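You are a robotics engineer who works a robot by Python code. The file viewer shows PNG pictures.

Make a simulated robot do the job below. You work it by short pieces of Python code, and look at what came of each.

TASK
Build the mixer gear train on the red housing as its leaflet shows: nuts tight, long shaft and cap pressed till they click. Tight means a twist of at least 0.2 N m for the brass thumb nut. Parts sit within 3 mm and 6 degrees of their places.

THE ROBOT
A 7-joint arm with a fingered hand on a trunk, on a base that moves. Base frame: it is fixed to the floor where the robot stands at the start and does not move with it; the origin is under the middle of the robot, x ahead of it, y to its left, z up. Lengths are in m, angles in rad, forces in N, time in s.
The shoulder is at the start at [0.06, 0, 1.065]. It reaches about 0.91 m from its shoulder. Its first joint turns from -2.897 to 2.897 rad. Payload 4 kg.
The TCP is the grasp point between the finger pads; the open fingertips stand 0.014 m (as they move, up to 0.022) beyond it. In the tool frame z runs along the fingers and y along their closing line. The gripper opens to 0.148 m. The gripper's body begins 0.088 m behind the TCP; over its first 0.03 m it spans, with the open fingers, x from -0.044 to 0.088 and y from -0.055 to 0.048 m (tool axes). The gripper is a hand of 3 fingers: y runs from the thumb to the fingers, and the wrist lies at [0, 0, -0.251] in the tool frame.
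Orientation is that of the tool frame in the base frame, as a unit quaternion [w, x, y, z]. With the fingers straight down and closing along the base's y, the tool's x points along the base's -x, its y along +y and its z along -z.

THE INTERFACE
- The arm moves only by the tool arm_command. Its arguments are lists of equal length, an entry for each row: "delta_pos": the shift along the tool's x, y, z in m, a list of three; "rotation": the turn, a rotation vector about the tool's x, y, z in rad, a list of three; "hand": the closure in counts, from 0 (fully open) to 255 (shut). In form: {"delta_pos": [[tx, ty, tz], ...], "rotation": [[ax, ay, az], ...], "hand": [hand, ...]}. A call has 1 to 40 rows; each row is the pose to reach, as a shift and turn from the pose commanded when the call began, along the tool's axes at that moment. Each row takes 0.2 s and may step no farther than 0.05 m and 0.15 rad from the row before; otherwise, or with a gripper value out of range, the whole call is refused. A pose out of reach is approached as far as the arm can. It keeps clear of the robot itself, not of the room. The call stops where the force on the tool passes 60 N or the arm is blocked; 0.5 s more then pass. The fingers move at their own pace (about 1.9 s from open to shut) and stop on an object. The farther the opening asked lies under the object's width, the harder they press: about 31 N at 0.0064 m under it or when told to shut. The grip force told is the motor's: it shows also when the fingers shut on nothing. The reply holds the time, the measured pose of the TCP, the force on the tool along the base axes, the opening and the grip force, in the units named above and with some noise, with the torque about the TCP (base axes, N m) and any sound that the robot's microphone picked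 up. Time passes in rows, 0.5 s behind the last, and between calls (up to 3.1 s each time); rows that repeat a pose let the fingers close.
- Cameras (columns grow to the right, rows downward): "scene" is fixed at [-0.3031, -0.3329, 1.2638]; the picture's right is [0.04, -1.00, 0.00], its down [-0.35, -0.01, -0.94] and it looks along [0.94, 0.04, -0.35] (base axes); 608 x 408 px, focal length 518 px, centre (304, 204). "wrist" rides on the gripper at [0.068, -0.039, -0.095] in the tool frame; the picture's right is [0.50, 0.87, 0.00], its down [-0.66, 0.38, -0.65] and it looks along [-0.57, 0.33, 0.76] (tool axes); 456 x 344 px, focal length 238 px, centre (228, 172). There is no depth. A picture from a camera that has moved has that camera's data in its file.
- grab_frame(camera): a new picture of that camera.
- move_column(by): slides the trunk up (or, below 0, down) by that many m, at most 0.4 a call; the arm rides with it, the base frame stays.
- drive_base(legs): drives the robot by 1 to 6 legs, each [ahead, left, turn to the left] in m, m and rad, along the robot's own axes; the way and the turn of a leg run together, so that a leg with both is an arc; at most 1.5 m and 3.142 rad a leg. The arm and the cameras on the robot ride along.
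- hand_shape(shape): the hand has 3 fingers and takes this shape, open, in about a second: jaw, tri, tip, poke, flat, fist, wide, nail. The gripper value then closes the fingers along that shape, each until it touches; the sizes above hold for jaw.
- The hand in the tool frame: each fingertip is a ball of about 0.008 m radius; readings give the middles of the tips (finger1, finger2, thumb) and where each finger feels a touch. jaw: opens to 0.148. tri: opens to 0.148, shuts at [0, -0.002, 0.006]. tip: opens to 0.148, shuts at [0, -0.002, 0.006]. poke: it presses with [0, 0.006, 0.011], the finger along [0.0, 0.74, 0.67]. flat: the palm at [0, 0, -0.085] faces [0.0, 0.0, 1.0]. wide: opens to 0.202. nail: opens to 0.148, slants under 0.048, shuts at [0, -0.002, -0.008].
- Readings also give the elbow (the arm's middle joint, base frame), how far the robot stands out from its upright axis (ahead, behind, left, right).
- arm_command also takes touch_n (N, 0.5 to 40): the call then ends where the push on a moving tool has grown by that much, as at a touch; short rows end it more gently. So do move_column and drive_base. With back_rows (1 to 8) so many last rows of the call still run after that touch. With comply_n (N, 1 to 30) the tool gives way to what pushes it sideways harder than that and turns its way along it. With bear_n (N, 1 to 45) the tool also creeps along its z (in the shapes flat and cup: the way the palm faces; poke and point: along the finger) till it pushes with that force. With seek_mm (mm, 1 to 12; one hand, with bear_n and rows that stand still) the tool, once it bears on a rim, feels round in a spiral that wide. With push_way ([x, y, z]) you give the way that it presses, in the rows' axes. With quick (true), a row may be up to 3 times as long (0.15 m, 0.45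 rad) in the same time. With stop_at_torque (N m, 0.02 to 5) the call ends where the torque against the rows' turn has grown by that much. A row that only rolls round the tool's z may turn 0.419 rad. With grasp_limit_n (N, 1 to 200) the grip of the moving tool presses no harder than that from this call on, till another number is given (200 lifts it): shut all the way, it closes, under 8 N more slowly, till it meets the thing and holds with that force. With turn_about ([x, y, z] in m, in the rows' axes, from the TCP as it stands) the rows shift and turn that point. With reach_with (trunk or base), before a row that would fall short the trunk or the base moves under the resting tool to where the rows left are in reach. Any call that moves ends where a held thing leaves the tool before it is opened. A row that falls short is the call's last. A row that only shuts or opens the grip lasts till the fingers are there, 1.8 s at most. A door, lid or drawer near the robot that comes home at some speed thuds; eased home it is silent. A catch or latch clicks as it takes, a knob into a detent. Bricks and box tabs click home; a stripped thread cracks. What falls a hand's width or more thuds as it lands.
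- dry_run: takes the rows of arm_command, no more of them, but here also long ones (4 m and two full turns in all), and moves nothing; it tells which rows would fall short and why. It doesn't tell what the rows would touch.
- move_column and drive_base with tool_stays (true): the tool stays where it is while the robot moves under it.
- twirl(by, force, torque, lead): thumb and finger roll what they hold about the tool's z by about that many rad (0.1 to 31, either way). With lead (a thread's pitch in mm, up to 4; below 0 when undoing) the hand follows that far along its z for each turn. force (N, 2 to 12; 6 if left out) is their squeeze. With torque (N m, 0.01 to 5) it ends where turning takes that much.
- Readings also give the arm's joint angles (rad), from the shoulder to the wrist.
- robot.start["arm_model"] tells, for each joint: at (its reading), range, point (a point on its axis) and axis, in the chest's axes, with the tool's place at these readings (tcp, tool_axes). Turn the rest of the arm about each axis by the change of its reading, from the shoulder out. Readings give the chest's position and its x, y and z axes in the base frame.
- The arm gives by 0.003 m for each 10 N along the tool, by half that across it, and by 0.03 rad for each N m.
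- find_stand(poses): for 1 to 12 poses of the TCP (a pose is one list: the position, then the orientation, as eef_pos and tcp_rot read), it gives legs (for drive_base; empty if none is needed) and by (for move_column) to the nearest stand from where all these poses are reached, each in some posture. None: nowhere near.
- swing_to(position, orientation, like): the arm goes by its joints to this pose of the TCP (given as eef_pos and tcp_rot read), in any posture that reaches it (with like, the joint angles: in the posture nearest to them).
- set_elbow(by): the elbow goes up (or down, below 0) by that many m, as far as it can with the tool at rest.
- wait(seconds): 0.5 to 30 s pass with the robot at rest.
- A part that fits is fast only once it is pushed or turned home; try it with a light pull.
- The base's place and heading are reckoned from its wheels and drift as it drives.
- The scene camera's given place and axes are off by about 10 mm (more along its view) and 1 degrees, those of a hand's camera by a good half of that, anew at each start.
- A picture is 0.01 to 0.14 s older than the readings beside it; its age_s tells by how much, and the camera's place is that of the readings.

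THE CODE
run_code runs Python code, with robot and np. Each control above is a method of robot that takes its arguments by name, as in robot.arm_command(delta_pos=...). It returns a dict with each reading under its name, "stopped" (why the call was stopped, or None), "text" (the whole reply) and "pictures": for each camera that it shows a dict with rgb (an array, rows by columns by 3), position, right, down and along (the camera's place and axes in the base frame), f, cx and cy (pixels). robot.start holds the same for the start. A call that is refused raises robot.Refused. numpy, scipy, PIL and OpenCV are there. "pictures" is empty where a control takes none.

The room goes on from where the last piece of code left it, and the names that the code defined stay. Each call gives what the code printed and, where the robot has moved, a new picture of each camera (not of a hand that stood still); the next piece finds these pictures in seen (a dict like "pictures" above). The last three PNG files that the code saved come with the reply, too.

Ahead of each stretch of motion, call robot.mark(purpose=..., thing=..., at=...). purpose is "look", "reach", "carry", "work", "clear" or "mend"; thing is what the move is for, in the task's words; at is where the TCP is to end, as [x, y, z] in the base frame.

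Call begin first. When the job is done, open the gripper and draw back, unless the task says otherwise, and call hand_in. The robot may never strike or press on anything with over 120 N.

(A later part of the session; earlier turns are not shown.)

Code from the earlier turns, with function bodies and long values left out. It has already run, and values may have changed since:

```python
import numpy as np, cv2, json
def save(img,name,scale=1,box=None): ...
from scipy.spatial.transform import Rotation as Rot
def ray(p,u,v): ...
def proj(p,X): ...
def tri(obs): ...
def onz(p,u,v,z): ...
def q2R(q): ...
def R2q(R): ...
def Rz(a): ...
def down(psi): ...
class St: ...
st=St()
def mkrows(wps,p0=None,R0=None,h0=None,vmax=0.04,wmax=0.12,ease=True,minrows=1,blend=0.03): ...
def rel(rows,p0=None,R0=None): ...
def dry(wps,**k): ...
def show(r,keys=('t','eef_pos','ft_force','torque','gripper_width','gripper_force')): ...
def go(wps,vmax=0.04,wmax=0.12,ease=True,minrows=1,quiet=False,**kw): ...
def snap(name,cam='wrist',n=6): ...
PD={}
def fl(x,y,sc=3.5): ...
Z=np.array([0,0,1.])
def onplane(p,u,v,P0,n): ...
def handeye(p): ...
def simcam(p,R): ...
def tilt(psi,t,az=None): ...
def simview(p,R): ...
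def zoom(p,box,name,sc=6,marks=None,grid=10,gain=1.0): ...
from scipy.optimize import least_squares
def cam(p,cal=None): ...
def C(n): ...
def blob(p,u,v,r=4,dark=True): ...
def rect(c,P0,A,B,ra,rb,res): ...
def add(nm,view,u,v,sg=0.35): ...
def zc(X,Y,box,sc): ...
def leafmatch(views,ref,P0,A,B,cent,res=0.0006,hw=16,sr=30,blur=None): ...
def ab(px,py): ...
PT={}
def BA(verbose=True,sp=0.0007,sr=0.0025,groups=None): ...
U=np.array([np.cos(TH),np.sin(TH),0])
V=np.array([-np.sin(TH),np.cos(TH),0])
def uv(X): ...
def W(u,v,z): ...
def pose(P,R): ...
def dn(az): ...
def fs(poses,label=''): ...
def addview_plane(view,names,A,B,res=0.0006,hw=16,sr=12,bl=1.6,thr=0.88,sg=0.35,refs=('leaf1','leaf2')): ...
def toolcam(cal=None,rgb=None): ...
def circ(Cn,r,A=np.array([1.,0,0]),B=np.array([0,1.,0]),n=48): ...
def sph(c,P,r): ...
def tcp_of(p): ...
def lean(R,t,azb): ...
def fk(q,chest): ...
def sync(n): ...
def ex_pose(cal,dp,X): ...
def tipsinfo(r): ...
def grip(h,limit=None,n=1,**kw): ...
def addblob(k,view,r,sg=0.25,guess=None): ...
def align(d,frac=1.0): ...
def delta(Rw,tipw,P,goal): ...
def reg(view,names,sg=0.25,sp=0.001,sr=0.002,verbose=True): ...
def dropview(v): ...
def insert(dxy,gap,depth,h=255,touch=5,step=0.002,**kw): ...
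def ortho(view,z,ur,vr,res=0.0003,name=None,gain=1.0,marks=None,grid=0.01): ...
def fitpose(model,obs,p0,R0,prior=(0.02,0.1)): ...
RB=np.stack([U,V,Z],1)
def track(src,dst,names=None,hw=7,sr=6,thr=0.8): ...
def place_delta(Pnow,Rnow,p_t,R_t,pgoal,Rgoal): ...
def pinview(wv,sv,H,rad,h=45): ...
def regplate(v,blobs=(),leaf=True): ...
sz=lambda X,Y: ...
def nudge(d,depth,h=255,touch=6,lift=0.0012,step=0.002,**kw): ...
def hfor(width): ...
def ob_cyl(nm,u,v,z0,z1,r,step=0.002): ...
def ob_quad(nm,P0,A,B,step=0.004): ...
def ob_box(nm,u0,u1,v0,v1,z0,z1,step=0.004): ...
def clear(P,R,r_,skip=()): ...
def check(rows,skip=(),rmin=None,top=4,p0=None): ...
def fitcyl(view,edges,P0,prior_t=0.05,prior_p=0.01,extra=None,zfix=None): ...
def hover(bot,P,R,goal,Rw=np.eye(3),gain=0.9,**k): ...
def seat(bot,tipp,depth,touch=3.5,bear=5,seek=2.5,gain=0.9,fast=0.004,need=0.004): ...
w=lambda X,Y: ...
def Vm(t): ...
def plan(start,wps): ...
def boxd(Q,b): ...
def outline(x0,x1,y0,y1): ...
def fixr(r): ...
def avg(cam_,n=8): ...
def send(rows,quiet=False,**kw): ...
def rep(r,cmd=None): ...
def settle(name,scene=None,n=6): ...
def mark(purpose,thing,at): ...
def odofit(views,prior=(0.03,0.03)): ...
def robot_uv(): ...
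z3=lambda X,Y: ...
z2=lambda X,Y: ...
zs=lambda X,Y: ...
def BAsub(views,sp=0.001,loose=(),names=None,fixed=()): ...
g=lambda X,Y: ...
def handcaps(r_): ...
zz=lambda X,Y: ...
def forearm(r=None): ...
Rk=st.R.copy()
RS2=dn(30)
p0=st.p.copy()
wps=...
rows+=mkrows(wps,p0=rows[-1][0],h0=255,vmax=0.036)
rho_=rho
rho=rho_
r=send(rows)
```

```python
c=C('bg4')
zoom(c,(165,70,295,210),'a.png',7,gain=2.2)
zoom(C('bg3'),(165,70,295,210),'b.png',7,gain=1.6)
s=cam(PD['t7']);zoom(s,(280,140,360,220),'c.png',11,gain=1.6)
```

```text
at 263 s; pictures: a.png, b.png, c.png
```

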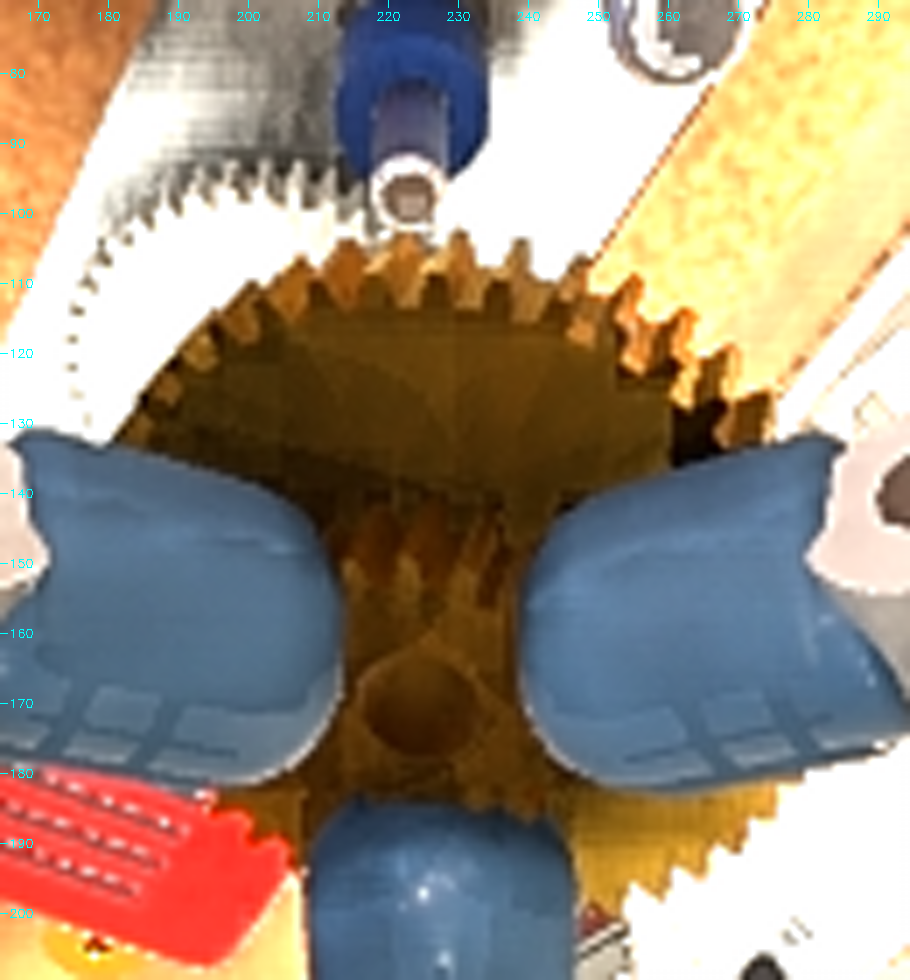

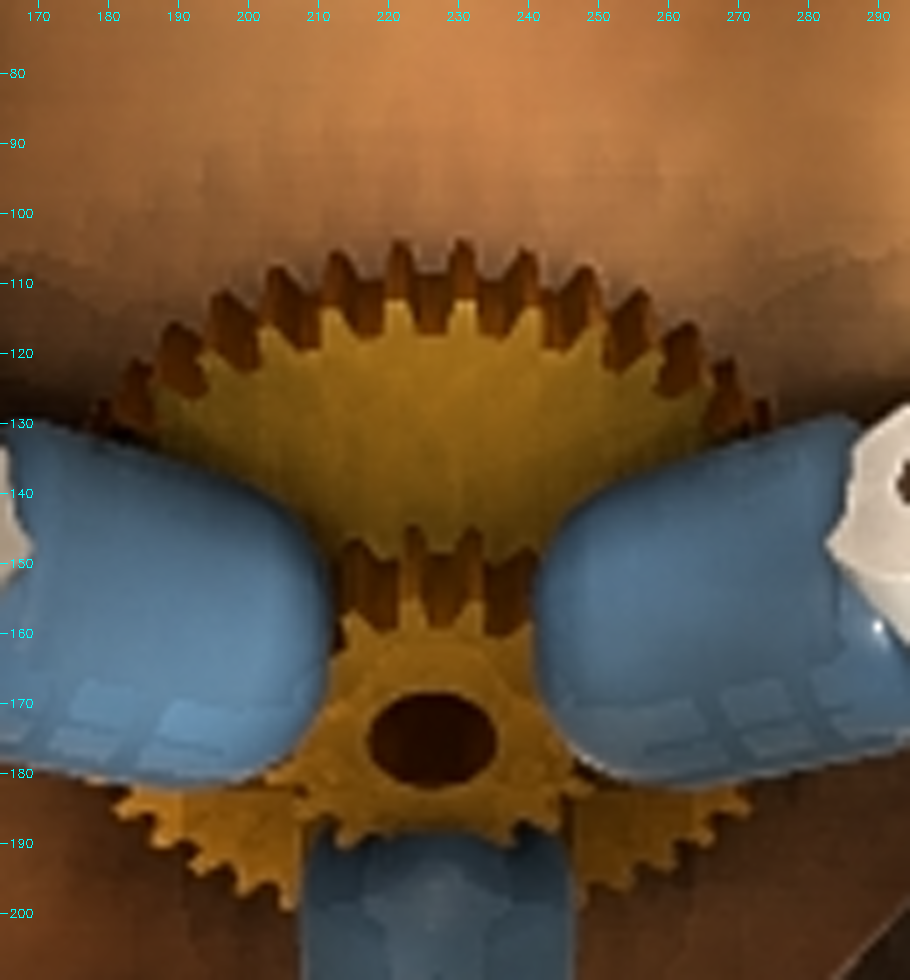

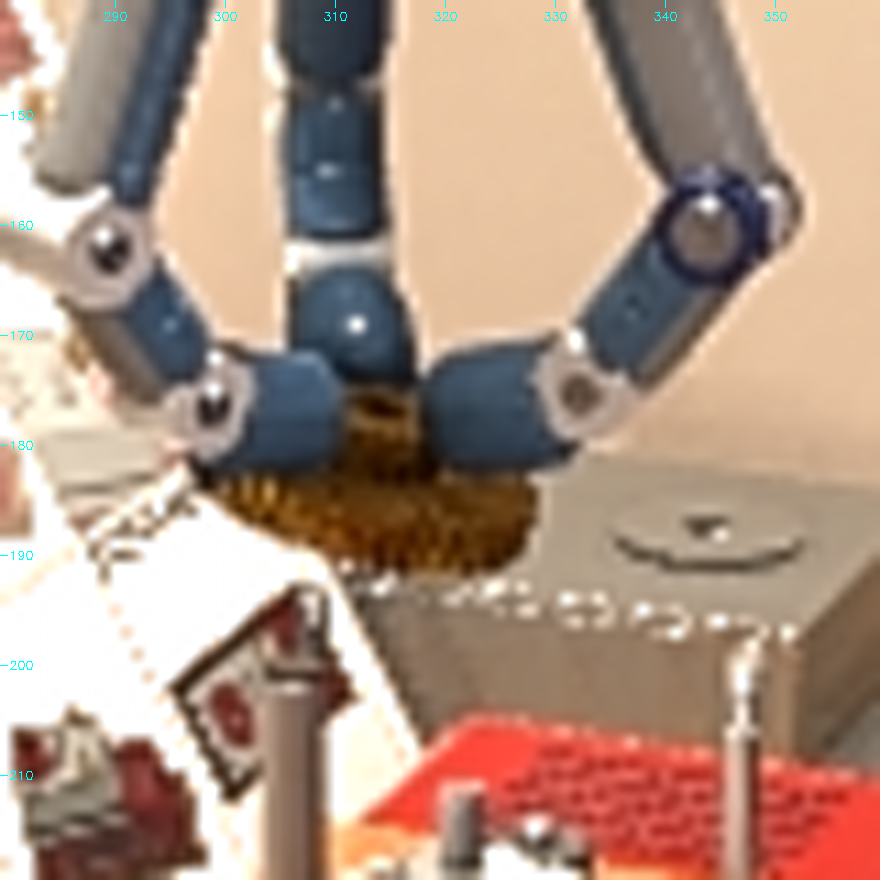

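```python
c3=C('bg3')
top3=[(221.3,112.5),(230.7,112.8),(240,113.8),(249.5,116.2),(212,113.7),(203,116.2),(194,120),(272,184.5),(266,189),(260,193),(254,196.5),(181,184.5),(187,189),(192,193.5),(198,197),(205,199.5)]
bot3=[(221.7,103.8),(230.5,103.8),(239.5,105.2),(248,107.3),(256,111),(263,115.5),(212.5,105.2),(204,107.5),(196.5,111),(189.5,115.5)]
bore3=[(217.1,175.2),(235.5,175.2),(226.3,168.4),(226.3,182.0)]
def fitr(c,groups,P0):
    def f(x):
        out=[]
        for g,(z,r,pts) in enumerate(groups):
            zz=x[2+2*g];rr=x[3+2*g]
            for p in pts:
                X=onz(c,p[0],p[1],zz);out.append((np.linalg.norm((X-P0)[:2]-x[:2])-rr)/0.0002)
            out.append((zz-z)/(0.0002 if g==0 else 0.003))
        return out
    so=least_squares(f,np.r_[0,0,np.ravel([(z,r) for z,r,_ in groups])],x_scale=0.001);return so.x,np.round(so.fun,1)
print(fitr(c3,[(0.8005,0.028,bot3),(0.8075,0.028,top3),(0.8155,0.0043,bore3)],W(0.3006,0.3453,0)))
zoom(c,(175,95,285,135),'a.png',10,gain=2.0)
zoom(c,(185,155,285,205),'b.png',10,gain=2.6)
```

```text
(array([-0.0002, -0.0004,  0.8005,  0.0267,  0.809 ,  0.0269,  0.8168,  0.0041]), array([ 0.1,  0.1, -0.3,  0.4,  0.2,  0.2, -0.2,  0.1, -0.2, -0.3, -0. ,  0.2, -0.4,  0. ,  0.4,  0.3,  0.1,  0.2,  0.6, -1.4, -1.4,  0.1, -1. , -2.8,  0.7,
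        2.3,  2.1,  0.5, -0.3,  0.3, -0. , -0. ,  0.4]))
at 263 s; pictures: a.png, b.png
```

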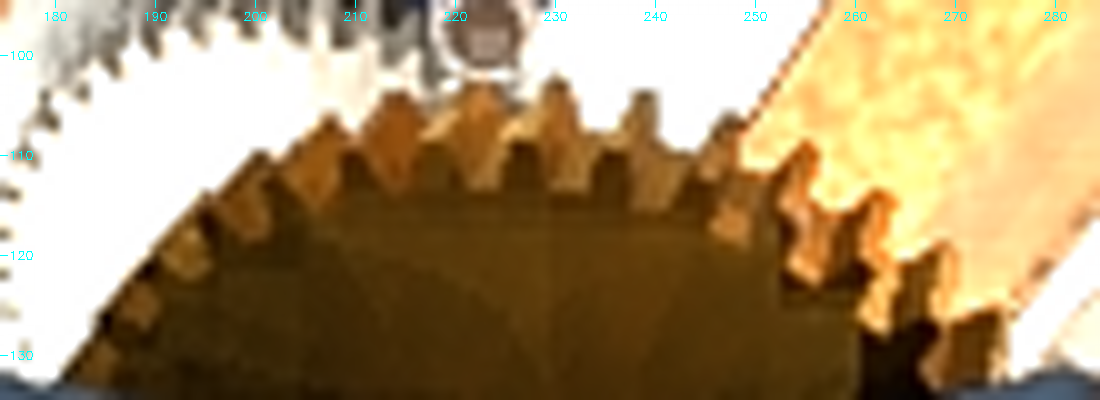

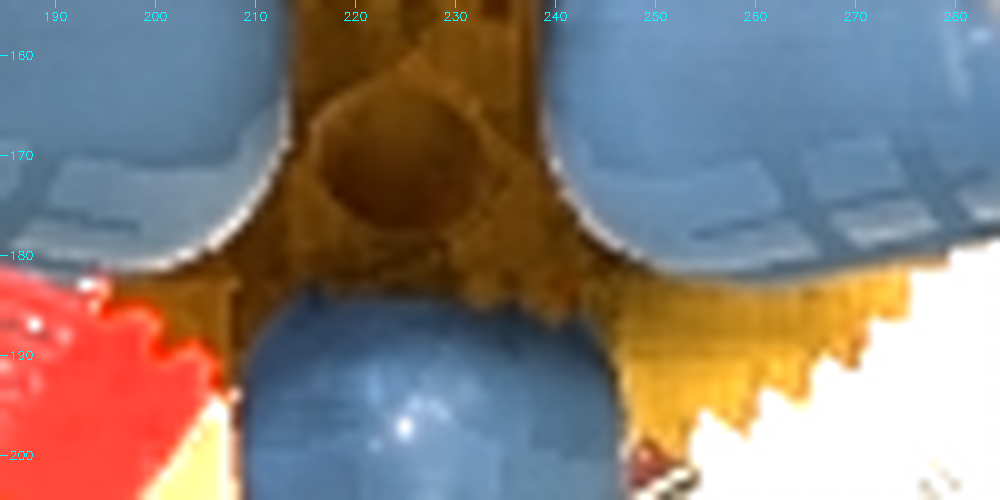

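```python
top4=[(226.7,108.5),(235.8,109.3),(244.5,111.3),(218,108.5),(209.7,109.5),(201.7,112),(195,115.5),(189,120.3),(184.5,126),(275.3,186),(270.5,191),(265,194.5),(259.3,198.2),(252.7,200.5),(200.5,190.3),(207,194),(195,186)]
bot4=[(230,102.3),(239,103.5),(247.5,105.8),(255.3,108.8),(262.8,113.5),(269.3,118.8),(274.5,125.3),(222.5,102.7),(214.3,103.7),(207.5,106),(200.7,109.5)]
bore4=[(216.3,170.5),(233,170.5),(224.5,163.3),(224.5,177.6)]
print('flat check');fitcyl('bg3',[(0,0.0041,bore3),(0.008,0.0268,top3),(0.0162,0.0268,bot3)],W(0.3006,0.3453,0.8165),prior_t=0.3)
print(uv(tcp_of(PD['bg3'])[0]))
try: regplate('bg4')
except Exception as e: print(e)
c=C('bg4');P,R=tcp_of(PD['bg4']);print(uv(P))
T,A=fitcyl('bg4',[(0,0.0041,bore4),(0.008,0.0268,top4),(0.0162,0.0268,bot4)],P+Z*0.008,prior_t=0.3)
a1=np.cross(A,V);a1/=np.linalg.norm(a1);a2=np.cross(A,a1)
cs=[circ(T,0.0041,a1,a2),circ(T-A*0.008,0.0268,a1,a2),circ(T-A*0.0162,0.0268,a1,a2)]
zoom(c,(165,50,295,210),'a.png',6,[proj(c,x) for x in cs]+[proj(c,circ(PT['sh2top'],0.004)),proj(c,circ(PT['shLtop'],0.005))],gain=1.8)
s=cam(PD['t7']);zoom(s,(280,150,360,220),'c.png',11,[proj(s,x) for x in cs],gain=1.6)
```

```text
flat check
fit: top [0.3006 0.345  0.8166] axis tilt deg (u,v) [-0.9 -0.3] rms px 0.24 sd mm [0.1 0.1 0.2] deg [0.2 0.3]
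[0.3038 0.3465 0.8058]
leaf pts 11
reg bg4 [-0.32  1.32 -0.55] [ 0.08  0.1  -0.05] res [0.13 0.13 0.12 0.05 0.11 0.14 0.1  0.11 0.23 0.03 0.06]
[0.0387 0.0028 0.995 ]
fit: top [0.0367 0.0004 1.0017] axis tilt deg (u,v) [  1.6 -14.6] rms px 0.29 sd mm [0.1 0.1 0.2] deg [0.3 0.3]
at 263 s; pictures: a.png, c.png
```

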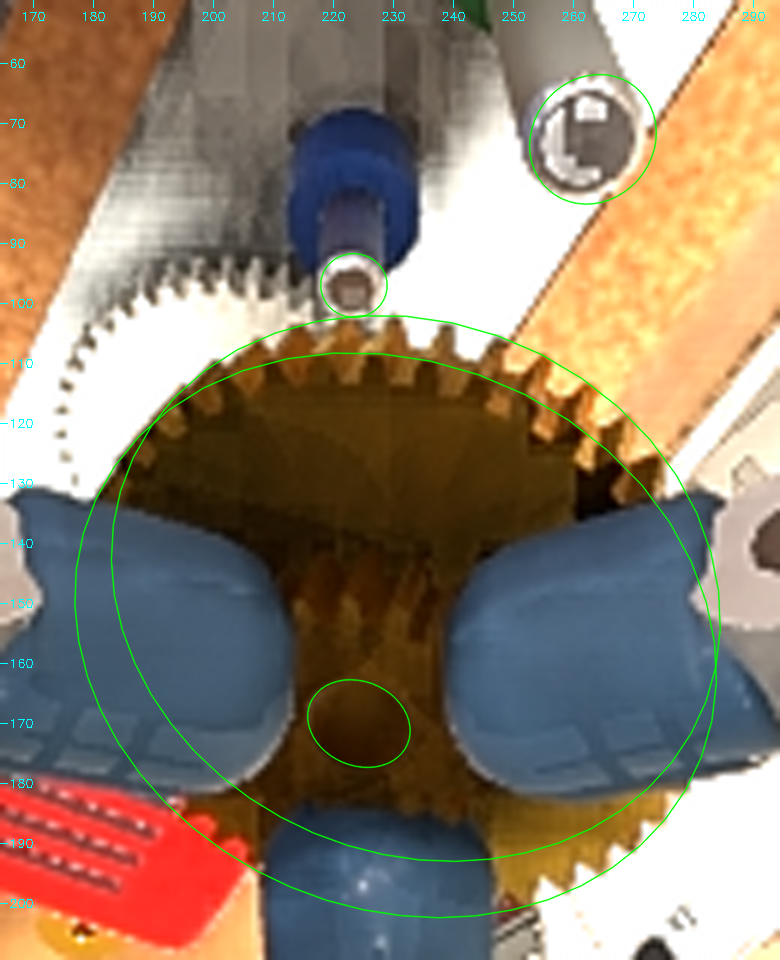

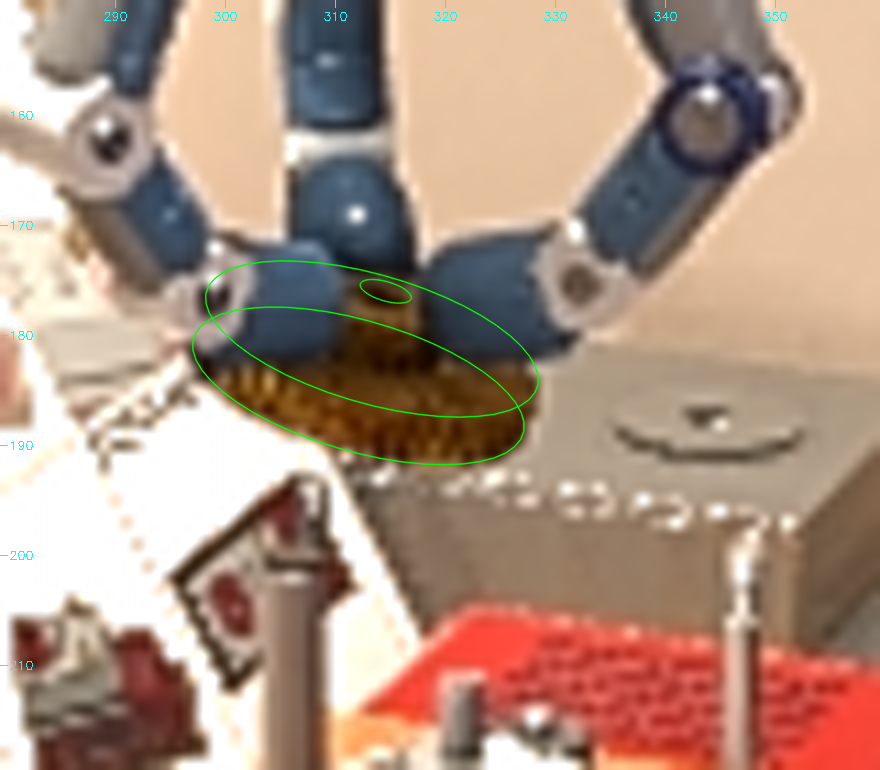

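```python
t2=onz(c,223.0,97.6,0.921);print(uv(t2))
bot=T-A*0.0162;Rw=align(-A)
p1,R1=delta(Rw,bot,P,t2+Z*0.0035)
print(uv(p1))
for dz in (0,0.012,0.018,0.0245):
    o=clear(p1-Z*dz+(P-st.p),R1,0.016,skip=('sh2','blue'));b=sorted(o.items(),key=lambda x:x[1][0])[:4];print(dz,[(k,round(v[0]*1e3,1),v[1]) for k,v in b])
st.part_t=R.T@(bot-P);st.axis_t=R.T@A
rows=mkrows([(st.p+(p1-st.p)*[1,1,0.55],R1),(p1,R1)],vmax=0.014,wmax=0.07)
print(len(rows),robot.dry_run(**rel(rows))['text'])
r=send(rows);tipsinfo(r)
snap('bg5',n=3)
c=C('bg5');P,R=tcp_of(PD['bg5']);A=R@st.axis_t;T=P+R@st.part_t+A*0.0162
a1=np.cross(A,V);a1/=np.linalg.norm(a1);a2=np.cross(A,a1)
cs=[circ(T,0.0041,a1,a2),circ(T-A*0.008,0.0268,a1,a2),circ(T-A*0.0162,0.0268,a1,a2)]
zoom(c,(165,70,295,210),'a.png',7,[proj(c,x) for x in cs],gain=1.8)
print(uv(T-A*0.0162))
```

```text
[ 0.0375 -0.0003  0.921 ]
[ 0.038  -0.0025  0.9327]
0 [('shL', np.float64(9.1), 'f1mid'), ('studR', np.float64(13.2), 'f2mid'), ('sh3', np.float64(16.9), 'f2tip'), ('green', np.float64(25.9), 'f1mid')]
0.012 [('studR', np.float64(3.9), 'f2prox'), ('shL', np.float64(9.1), 'f1mid'), ('sh3', np.float64(9.1), 'f2tip'), ('whitep', np.float64(14.6), 'f2tip')]
0.018 [('studR', np.float64(0.3), 'f2prox'), ('sh3', np.float64(7.2), 'f2tip'), ('whitep', np.float64(9.1), 'f2tip'), ('shL', np.float64(9.1), 'f1mid')]
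0.0245 [('studR', np.float64(-0.6), 'f2prox'), ('whitep', np.float64(3.7), 'f2tip'), ('green', np.float64(6.9), 'f1mid'), ('sh3', np.float64(7.0), 'f2tip')]
7 every row is in reach
fingertips at the last pose, as now bent (base frame): [[0.528, -0.303, 0.938], [0.552, -0.312, 0.939], [0.532, -0.329, 0.946]]
stopped: no | t 264.8 uvz [ 0.0387 -0.0026  0.9336] F [-0.6  0.8 -0.4] T [0.02, 0.01, -0.03] w 0.0155 gf 8.0 cmd-meas [-0.7  0.1 -0.9]
   > touch: [[0.0082, 0.0067, -0.0027], [-0.0081, 0.004, -0.0024], [-0.0016, -0.0114, -0.002]]
   tips [[0.0133, 0.0081, -0.009], [-0.0137, 0.0088, -0.0095], [0.0003, -0.0158, -0.009]] mean mm [-0.   0.4 -9.2]
[ 0.0374 -0.0022  0.9248]
at 265 s; pictures: scene, wrist, a.png
```

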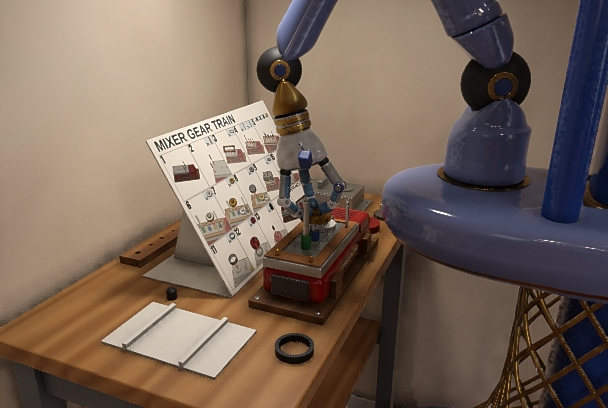

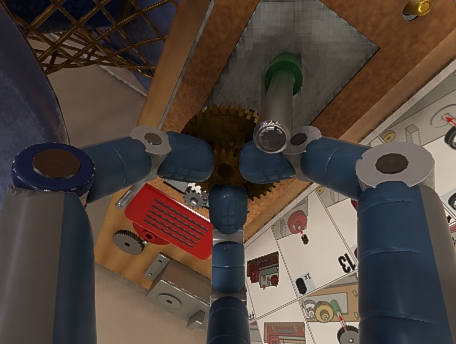

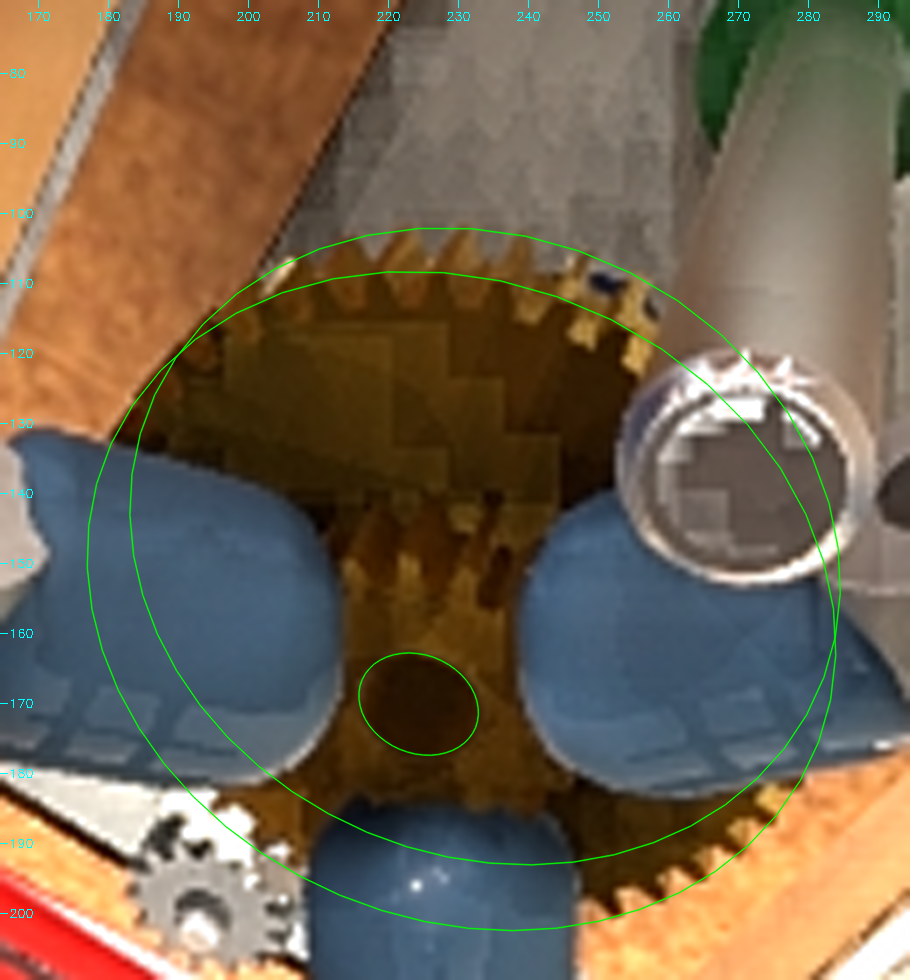

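```python
c4=C('bg4');XL=onz(c4,261.8,72.8,0.970);print(uv(XL))
PT['shLtop_b']=XL;add('shLtop_b','bg5',271.3,139.0,0.8)
regplate('bg5')
c=C('bg5');P,R=tcp_of(PD['bg5']);A=R@st.axis_t;bot=P+R@st.part_t
print('bot',uv(bot),'axis',np.degrees(RB.T@A)[:2],'d mm',RB.T@(t2-bot)*1e3)
zoom(c,(240,40,320,170),'a.png',7,[proj(c,circ(XL,0.0042)),proj(c,circ(XL-Z*0.001,0.005)),proj(c,circ(W(-0.002,0,0.908),0.008))],gain=1.3)
```

```text
[-0.0014 -0.0005  0.97  ]
leaf pts 5
reg bg5 [0.39 0.19 0.5 ] [ 0.09 -0.01 -0.01] res [0.14 0.04 0.2  0.23 0.12 0.19]
bot [ 0.0377 -0.0018  0.9253] axis [-0.2205  0.2008] d mm [-0.1745  1.4425 -4.2516]
at 265 s; pictures: a.png
```

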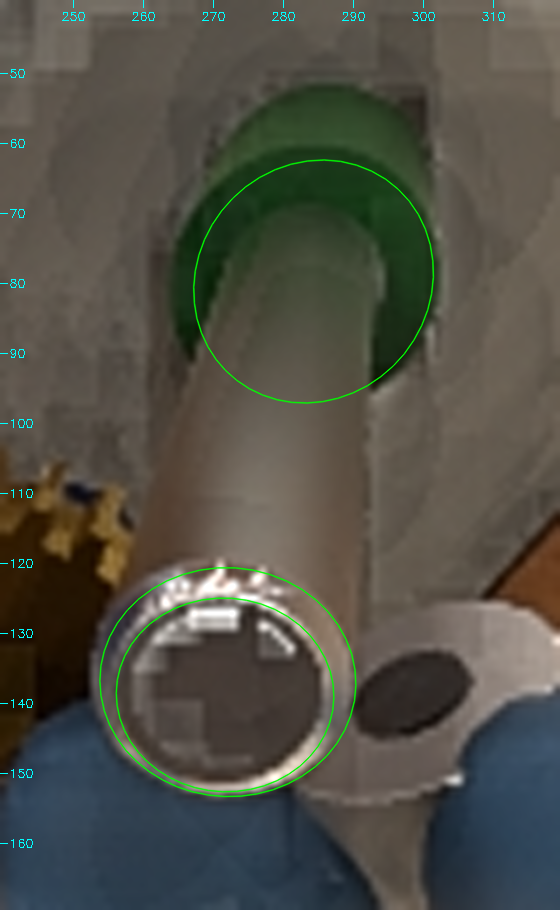

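```python
for yaw in (0,-5,-8,-11):
    Rz=Rot.from_rotvec([0,0,np.radians(yaw)]).as_matrix()
    Pn=W(0.0375,-0.0003,0.900)-Rz@(bot-P)
    for r_ in (0.016,0.019):
        o=clear(Pn,Rz@R,r_,skip=('sh2','blue'));b=sorted(o.items(),key=lambda x:x[1][0])[:4];print(yaw,r_,[(k,round(v[0]*1e3,1),v[1]) for k,v in b])
r,s_=seat(bot,t2,0.008,touch=2.5,seek=0,gain=0.9);tipsinfo(r)
snap('bg6',n=3)
c=C('bg6');P,R=tcp_of(PD['bg6']);A=R@st.axis_t;T=P+R@st.part_t+A*0.0162
a1=np.cross(A,V);a1/=np.linalg.norm(a1);a2=np.cross(A,a1)
cs=[circ(T,0.0041,a1,a2),circ(T-A*0.008,0.0268,a1,a2),circ(T-A*0.0162,0.0268,a1,a2)]
zoom(c,(165,70,295,210),'a.png',7,[proj(c,x) for x in cs],gain=1.8)
print(uv(T-A*0.0162))
```

```text
0 0.016 [('studR', np.float64(-0.6), 'f2prox'), ('whitep', np.float64(3.7), 'f2tip'), ('green', np.float64(7.0), 'f1mid'), ('sh3', np.float64(7.0), 'f2tip')]
0 0.019 [('studR', np.float64(-2.4), 'f2prox'), ('whitep', np.float64(3.1), 'f2tip'), ('sh3', np.float64(6.5), 'f2tip'), ('green', np.float64(7.0), 'f1tip')]
-5 0.016 [('studR', np.float64(-2.6), 'f2prox'), ('whitep', np.float64(2.3), 'f2tip'), ('sh3', np.float64(4.7), 'f2tip'), ('white', np.float64(8.0), 'f2tip')]
-5 0.019 [('studR', np.float64(-4.6), 'f2prox'), ('whitep', np.float64(1.6), 'f2tip'), ('sh3', np.float64(3.8), 'f2tip'), ('white', np.float64(7.6), 'f2tip')]
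-8 0.016 [('studR', np.float64(-2.1), 'f2prox'), ('whitep', np.float64(1.6), 'f2tip'), ('sh3', np.float64(3.2), 'f2mid'), ('white', np.float64(7.9), 'f2tip')]
-8 0.019 [('studR', np.float64(-4.0), 'f2prox'), ('whitep', np.float64(0.9), 'f2tip'), ('sh3', np.float64(2.2), 'f2tip'), ('white', np.float64(7.6), 'f2tip')]
-11 0.016 [('studR', np.float64(-0.8), 'f2prox'), ('whitep', np.float64(1.1), 'f2tip'), ('sh3', np.float64(1.3), 'f2mid'), ('white', np.float64(7.9), 'f2tip')]
-11 0.019 [('studR', np.float64(-2.2), 'f2prox'), ('whitep', np.float64(0.4), 'f2tip'), ('sh3', np.float64(0.6), 'f2tip'), ('white', np.float64(7.7), 'f2tip')]
stopped: stopped in row 2: the force on the tool changed by as much as was asked; the commanded pos | t 265.7 uvz [ 0.0385 -0.0009  0.9338] F [-0.1 -0.5 -1.6] T [0.03, -0.02, -0.02] w 0.0155 gf 7.8 cmd-meas [ -0.6  -0.4 -16.4]
   > touch: [[0.0075, 0.0058, -0.0037], [-0.0082, 0.004, -0.0031], [-0.0021, -0.0105, -0.0019]]
  past tip mm -4.5
   tips [[0.0133, 0.0081, -0.009], [-0.012, 0.0068, -0.0089], [0.0003, -0.0158, -0.009]] mean mm [ 0.5 -0.3 -9. ]
[ 0.0375 -0.0016  0.9248]
at 266 s; pictures: scene, wrist, a.png
```

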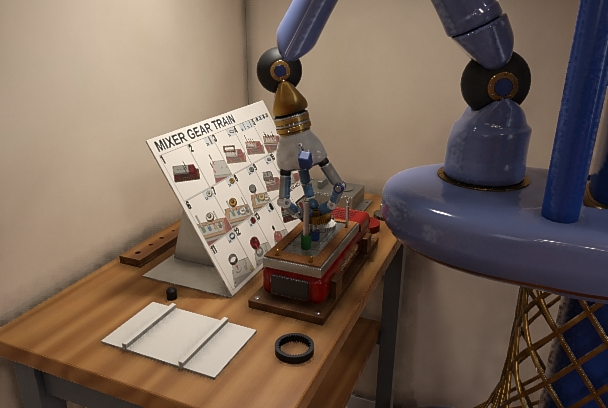

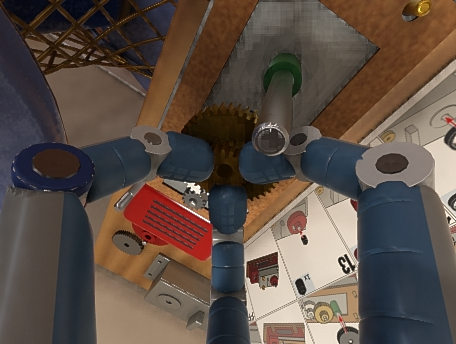

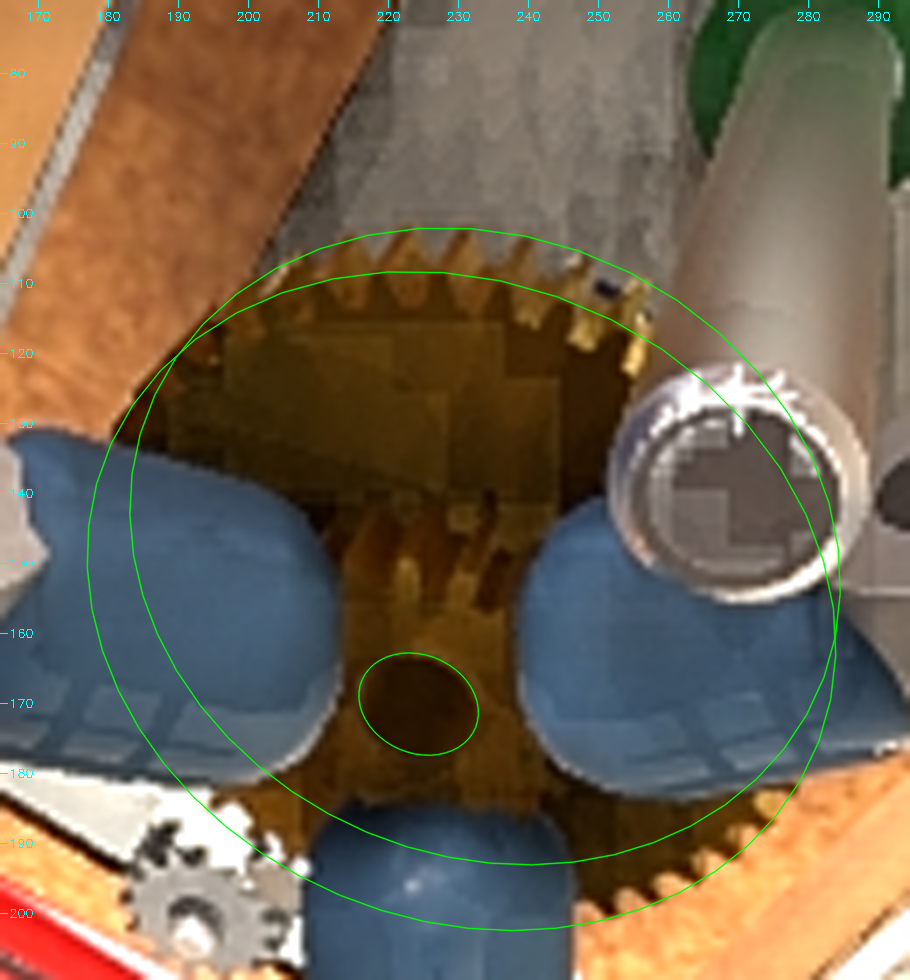

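```python
add('shLtop_b','bg6',270.0,141.8,0.8)
regplate('bg6')
c=C('bg6');P,R=tcp_of(PD['bg6']);A=R@st.axis_t;bot=P+R@st.part_t
print('bot',uv(bot),'axis',np.degrees(RB.T@A)[:2],'d mm',RB.T@(t2-bot)*1e3)
d=t2-bot
if np.linalg.norm(d[:2])<0.002:
    r,s_=seat(bot,t2,0.008,touch=3.5,seek=0,gain=0.8);tipsinfo(r)
    snap('bg7',n=3)
    c=C('bg7');P,R=tcp_of(PD['bg7']);A=R@st.axis_t;T=P+R@st.part_t+A*0.0162
    a1=np.cross(A,V);a1/=np.linalg.norm(a1);a2=np.cross(A,a1)
    cs=[circ(T,0.0041,a1,a2),circ(T-A*0.008,0.0268,a1,a2),circ(T-A*0.0162,0.0268,a1,a2)]
    zoom(c,(165,70,295,210),'a.png',7,[proj(c,x) for x in cs],gain=1.8)
    print(uv(T-A*0.0162))
```

```text
leaf pts 5
reg bg6 [-0.38 -0.04 -0.13] [ 0.07  0.01 -0.03] res [0.16 0.04 0.22 0.13 0.19 0.38]
bot [ 0.0371 -0.0017  0.9247] axis [-0.1829  0.1666] d mm [ 0.3991  1.3899 -3.6849]
stopped: stopped in row 3: the force on the tool changed by as much as was asked; the commanded pos | t 266.8 uvz [0.0384 0.0008 0.934 ] F [ 0.   0.8 -1.7] T [0.03, -0.02, -0.03] w 0.0156 gf 8.4 cmd-meas [  0.4  -0.6 -14.9]
   > touch: [[0.0084, 0.0068, -0.0043], [-0.0085, 0.0041, -0.0031], [-0.0007, -0.0111, -0.0021]]
  past tip mm -3.9
   tips [[0.0133, 0.0081, -0.009], [-0.012, 0.0068, -0.0089], [0.0003, -0.0158, -0.009]] mean mm [ 0.5 -0.3 -9. ]
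[0.0379 0.0016 0.9242]
at 267 s; pictures: scene, wrist, a.png
```

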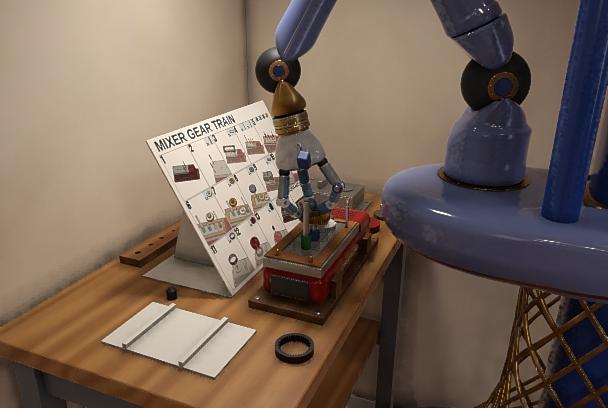

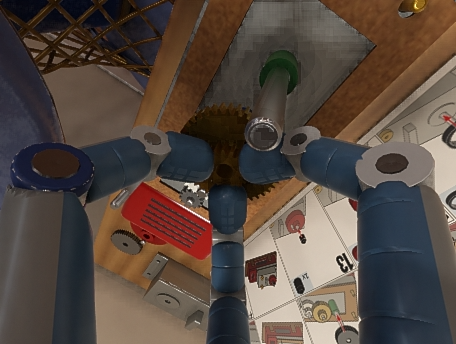

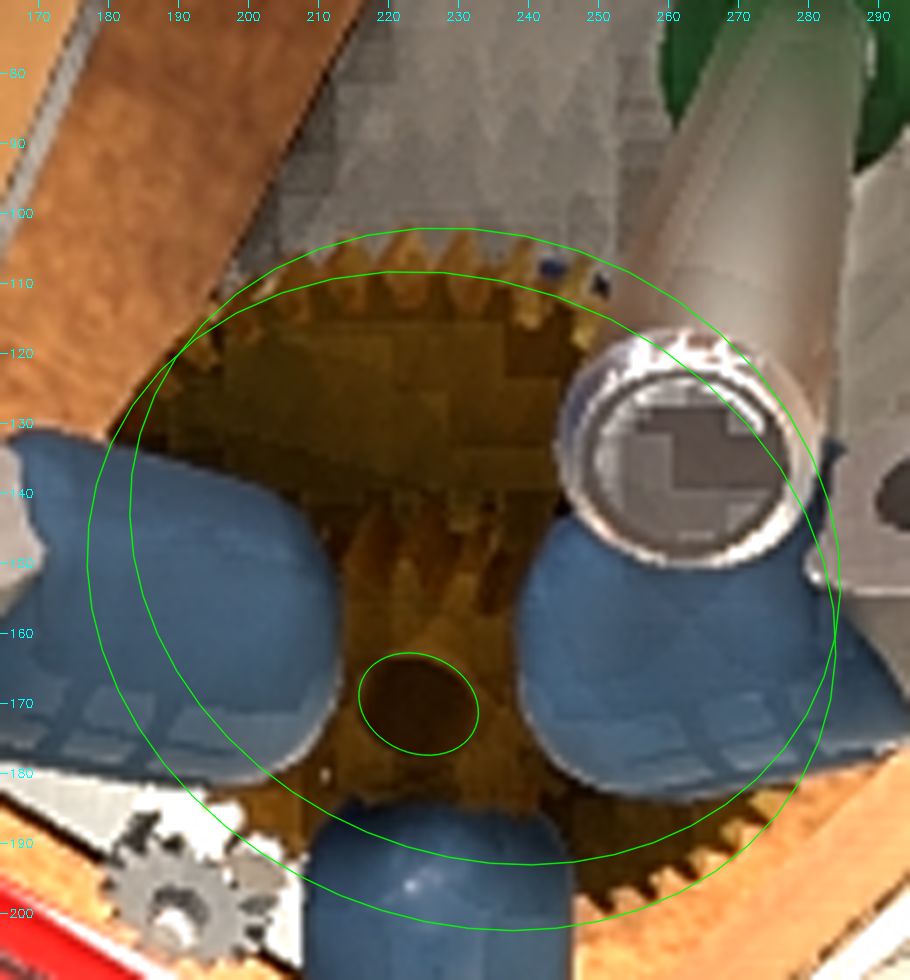

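```python
print(st.last['text'])
add('shLtop_b','bg7',263.0,136.6,0.8)
regplate('bg7')
c=C('bg7');P,R=tcp_of(PD['bg7']);A=R@st.axis_t;bot=P+R@st.part_t;T=bot+A*0.0162
print('bot',uv(bot),'axis',np.degrees(RB.T@A)[:2],'d mm',RB.T@(t2-bot)*1e3)
PD['t8']=avg('scene',12);s=cam(PD['t8'])
a1=np.cross(A,V);a1/=np.linalg.norm(a1);a2=np.cross(A,a1)
cs=[circ(T-A*0.008,0.0268,a1,a2),circ(T-A*0.0162,0.0268,a1,a2),circ(t2,0.004)]
zoom(s,(270,140,370,260),'a.png',8,gain=1.5)
zoom(s,(290,195,360,255),'b.png',13,[proj(s,x) for x in cs],gain=1.5)
o=clear(P,R,0.016,skip=());b=sorted(o.items(),key=lambda x:x[1][0])[:6];print([(k,round(v[0]*1e3,1),v[1]) for k,v in b])
forearm()
```

```text
t: 266.8
eef_pos: [0.5376, -0.3136, 0.934]
tcp_rot: [-0.01, 0.178, 0.975, -0.131]
ft_force: [0.3, 0.7, -1.7]
torque: [0.03, -0.02, -0.03]
gripper_width: 0.0156
gripper_force: 8.4
shape: nail
fingertips: [[0.0133, 0.0081, -0.009], [-0.012, 0.0068, -0.0089], [0.0003, -0.0158, -0.009]]
touch: [[0.0084, 0.0068, -0.0043], [-0.0085, 0.0041, -0.0031], [-0.0007, -0.0111, -0.0021]]
joint angles: [-0.281, 0.463, 0.215, 2.182, 0.01, 0.747, 0.501]
elbow: [0.6058, -0.4363, 1.443]
joints allow a turn about the tool's z of: [3.491, -4.538]
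trunk travel left (down, up): [-0.589, 0.001]
robot x, y, heading: [0.5832, -0.671, 1.234]
stands out: [0.448, 0.347, 0.327, 0.3]
chest position: [0.5836, -0.673, 1.1535]
chest axes: [[0.3286, 0.9445, -0.0001], [-0.9445, 0.3286, -0.0001], [-0.0001, 0.0001, 1.0]]
stopped in row 3: the force on the tool changed by as much as was asked; the commanded pose now lies on the row's line, as far along as the tool got
leaf pts 5
reg bg7 [-1.15 -0.69  0.43] [ 0.04 -0.09 -0.  ] res [0.19 0.02 0.18 0.31 0.23 0.45]
bot [0.0372 0.0007 0.9247] axis [-0.1495  0.19  ] d mm [ 0.2903 -1.0234 -3.6924]
[('shL', np.float64(10.0), 'f1mid'), ('studR', np.float64(13.3), 'f2mid'), ('sh2', np.float64(16.7), 'f1tip'), ('sh3', np.float64(17.6), 'f2tip'), ('green', np.float64(26.5), 'f1mid'), ('whitep', np.float64(26.5), 'f2tip')]
  elbow [ 0.1441 -0.0879  1.4389] forearm dir [ 0.3  -0.39  0.87] axis to leaflet edge 0.222 at 0.000 from wrist fk tcp [0.0386 0.0011 0.9328]
at 267 s; pictures: a.png, b.png
```

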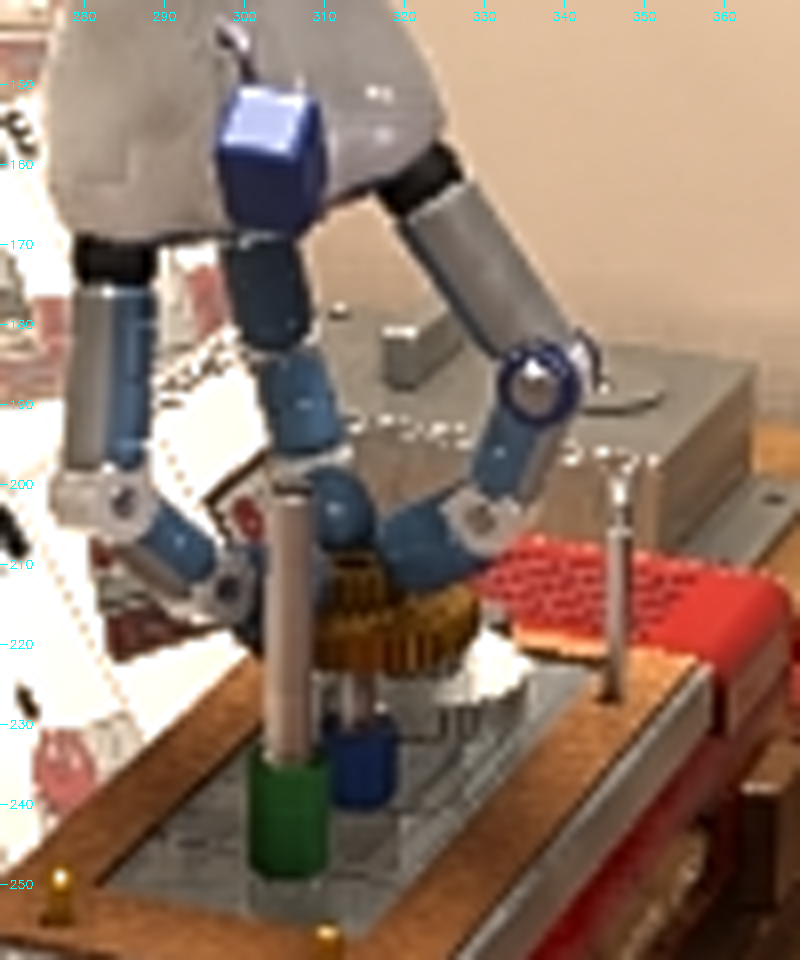

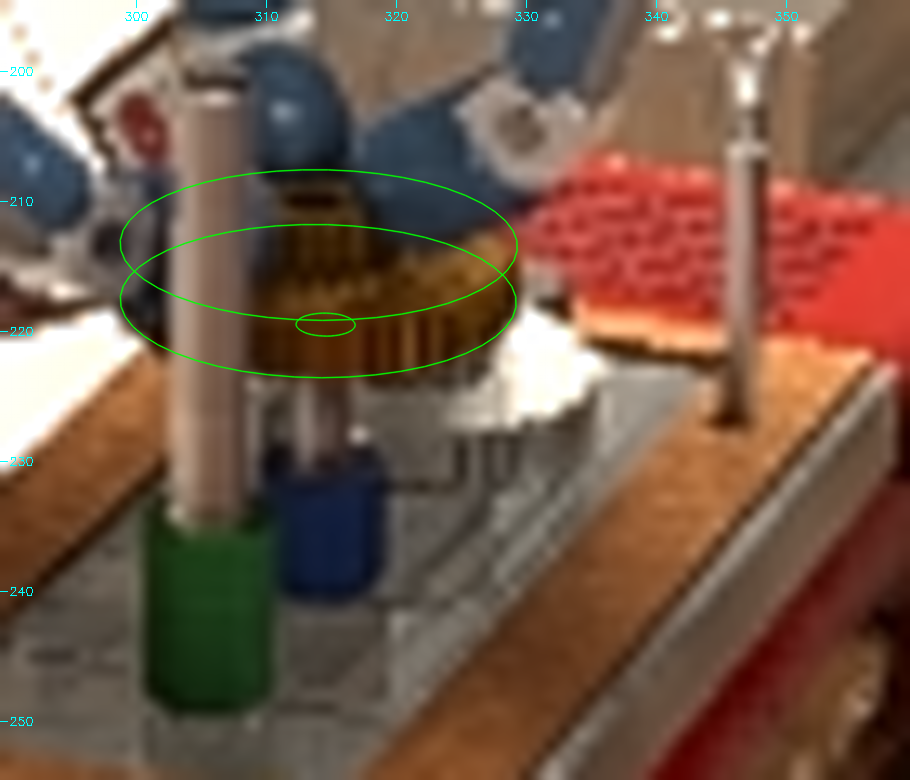

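```python
s7=cam(PD['t7'])
zoom(s7,(295,195,345,250),'a.png',15,[proj(s7,circ(t2,0.004)),proj(s7,circ(PT['sh3top'],0.004)),proj(s7,circ(XL,0.005)),proj(s7,circ(W(0.037,0,0.900),0.007))],gain=1.3)
for i in range(3):
    r=fixr(robot.wait(seconds=0.5));print(r['ft_force'],r.get('mean force'),uv(r['eef_pos']))
st.last=r
```

```text
[0.1, 0.5, -1.3] [-0.27, -0.15, -1.82] [0.0384 0.0008 0.9341]
[-0.1, -0.2, -1.1] [-0.08, -0.22, -1.45] [0.0384 0.0008 0.9341]
[-0.1, 1.0, -1.1] [-0.18, 0.0, -1.59] [0.0384 0.0008 0.9341]
at 268 s; pictures: scene, wrist, a.png
```

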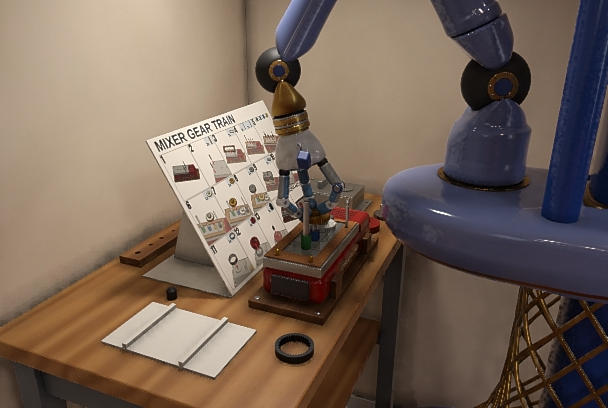

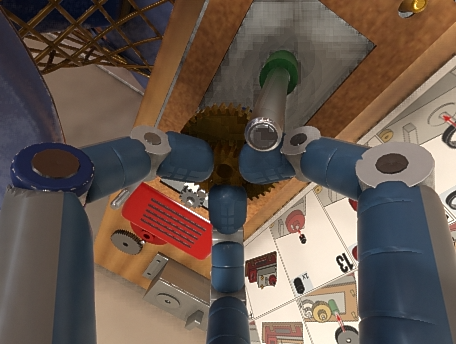

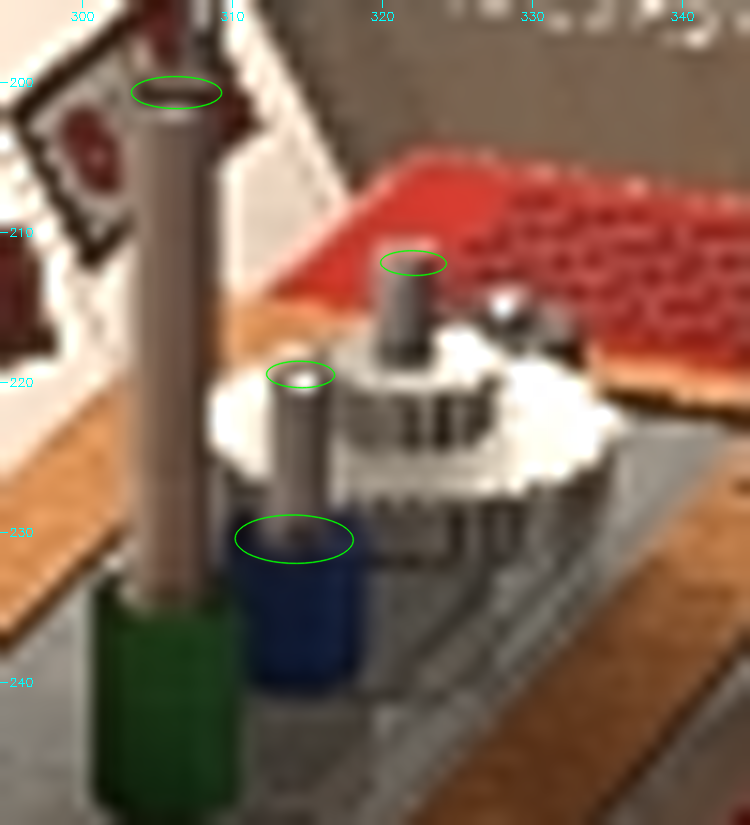

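```python
Rk=st.R.copy();z0=st.last['eef_pos'][2]
q=st.p+U*0.0002-V*0.0008
r=send([(q,st.R,255)]*3,bear_n=4,seek_mm=2.5,push_way=(st.R.T@(-Z)).tolist());tipsinfo(r)
print('sank',(z0-r['eef_pos'][2])*1e3)
snap('bg8',n=3);PD['t9']=avg('scene',10);s=cam(PD['t9'])
c=C('bg8');P,R=tcp_of(PD['bg8']);A=R@st.axis_t;T=P+R@st.part_t+A*0.0162
a1=np.cross(A,V);a1/=np.linalg.norm(a1);a2=np.cross(A,a1)
cs=[circ(T,0.0041,a1,a2),circ(T-A*0.008,0.0268,a1,a2),circ(T-A*0.0162,0.0268,a1,a2)]
zoom(c,(165,70,295,210),'a.png',7,[proj(c,x) for x in cs],gain=1.8)
zoom(s,(280,190,360,255),'b.png',12,gain=1.5)
print(uv(T-A*0.0162))
```

```text
stopped: stopped in row 3: it sank and bears again, or is held from two sides; the commanded pose i | t 280.4 uvz [ 0.0354 -0.0016  0.9132] F [ 0.1  0.1 -0.7] T [0.0, -0.03, -0.01] w 0.0157 gf 8.3 cmd-meas [ 3.1  1.6 20.8]
   > mean force: [0.04, 0.05, -0.51]
   > touch: [[0.0079, 0.0055, -0.0042], [-0.008, 0.0038, -0.0036], [-0.0016, -0.011, -0.0023]]
   > the tool went since the first touch: [-0.0027, -0.0007, -0.0208]
   tips [[0.0133, 0.0081, -0.009], [-0.012, 0.0068, -0.0089], [0.0003, -0.0158, -0.009]] mean mm [ 0.5 -0.3 -9. ]
sank 20.90000000000003
[ 0.0362 -0.0022  0.9021]
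at 280 s; pictures: scene, wrist, a.png, b.png
```

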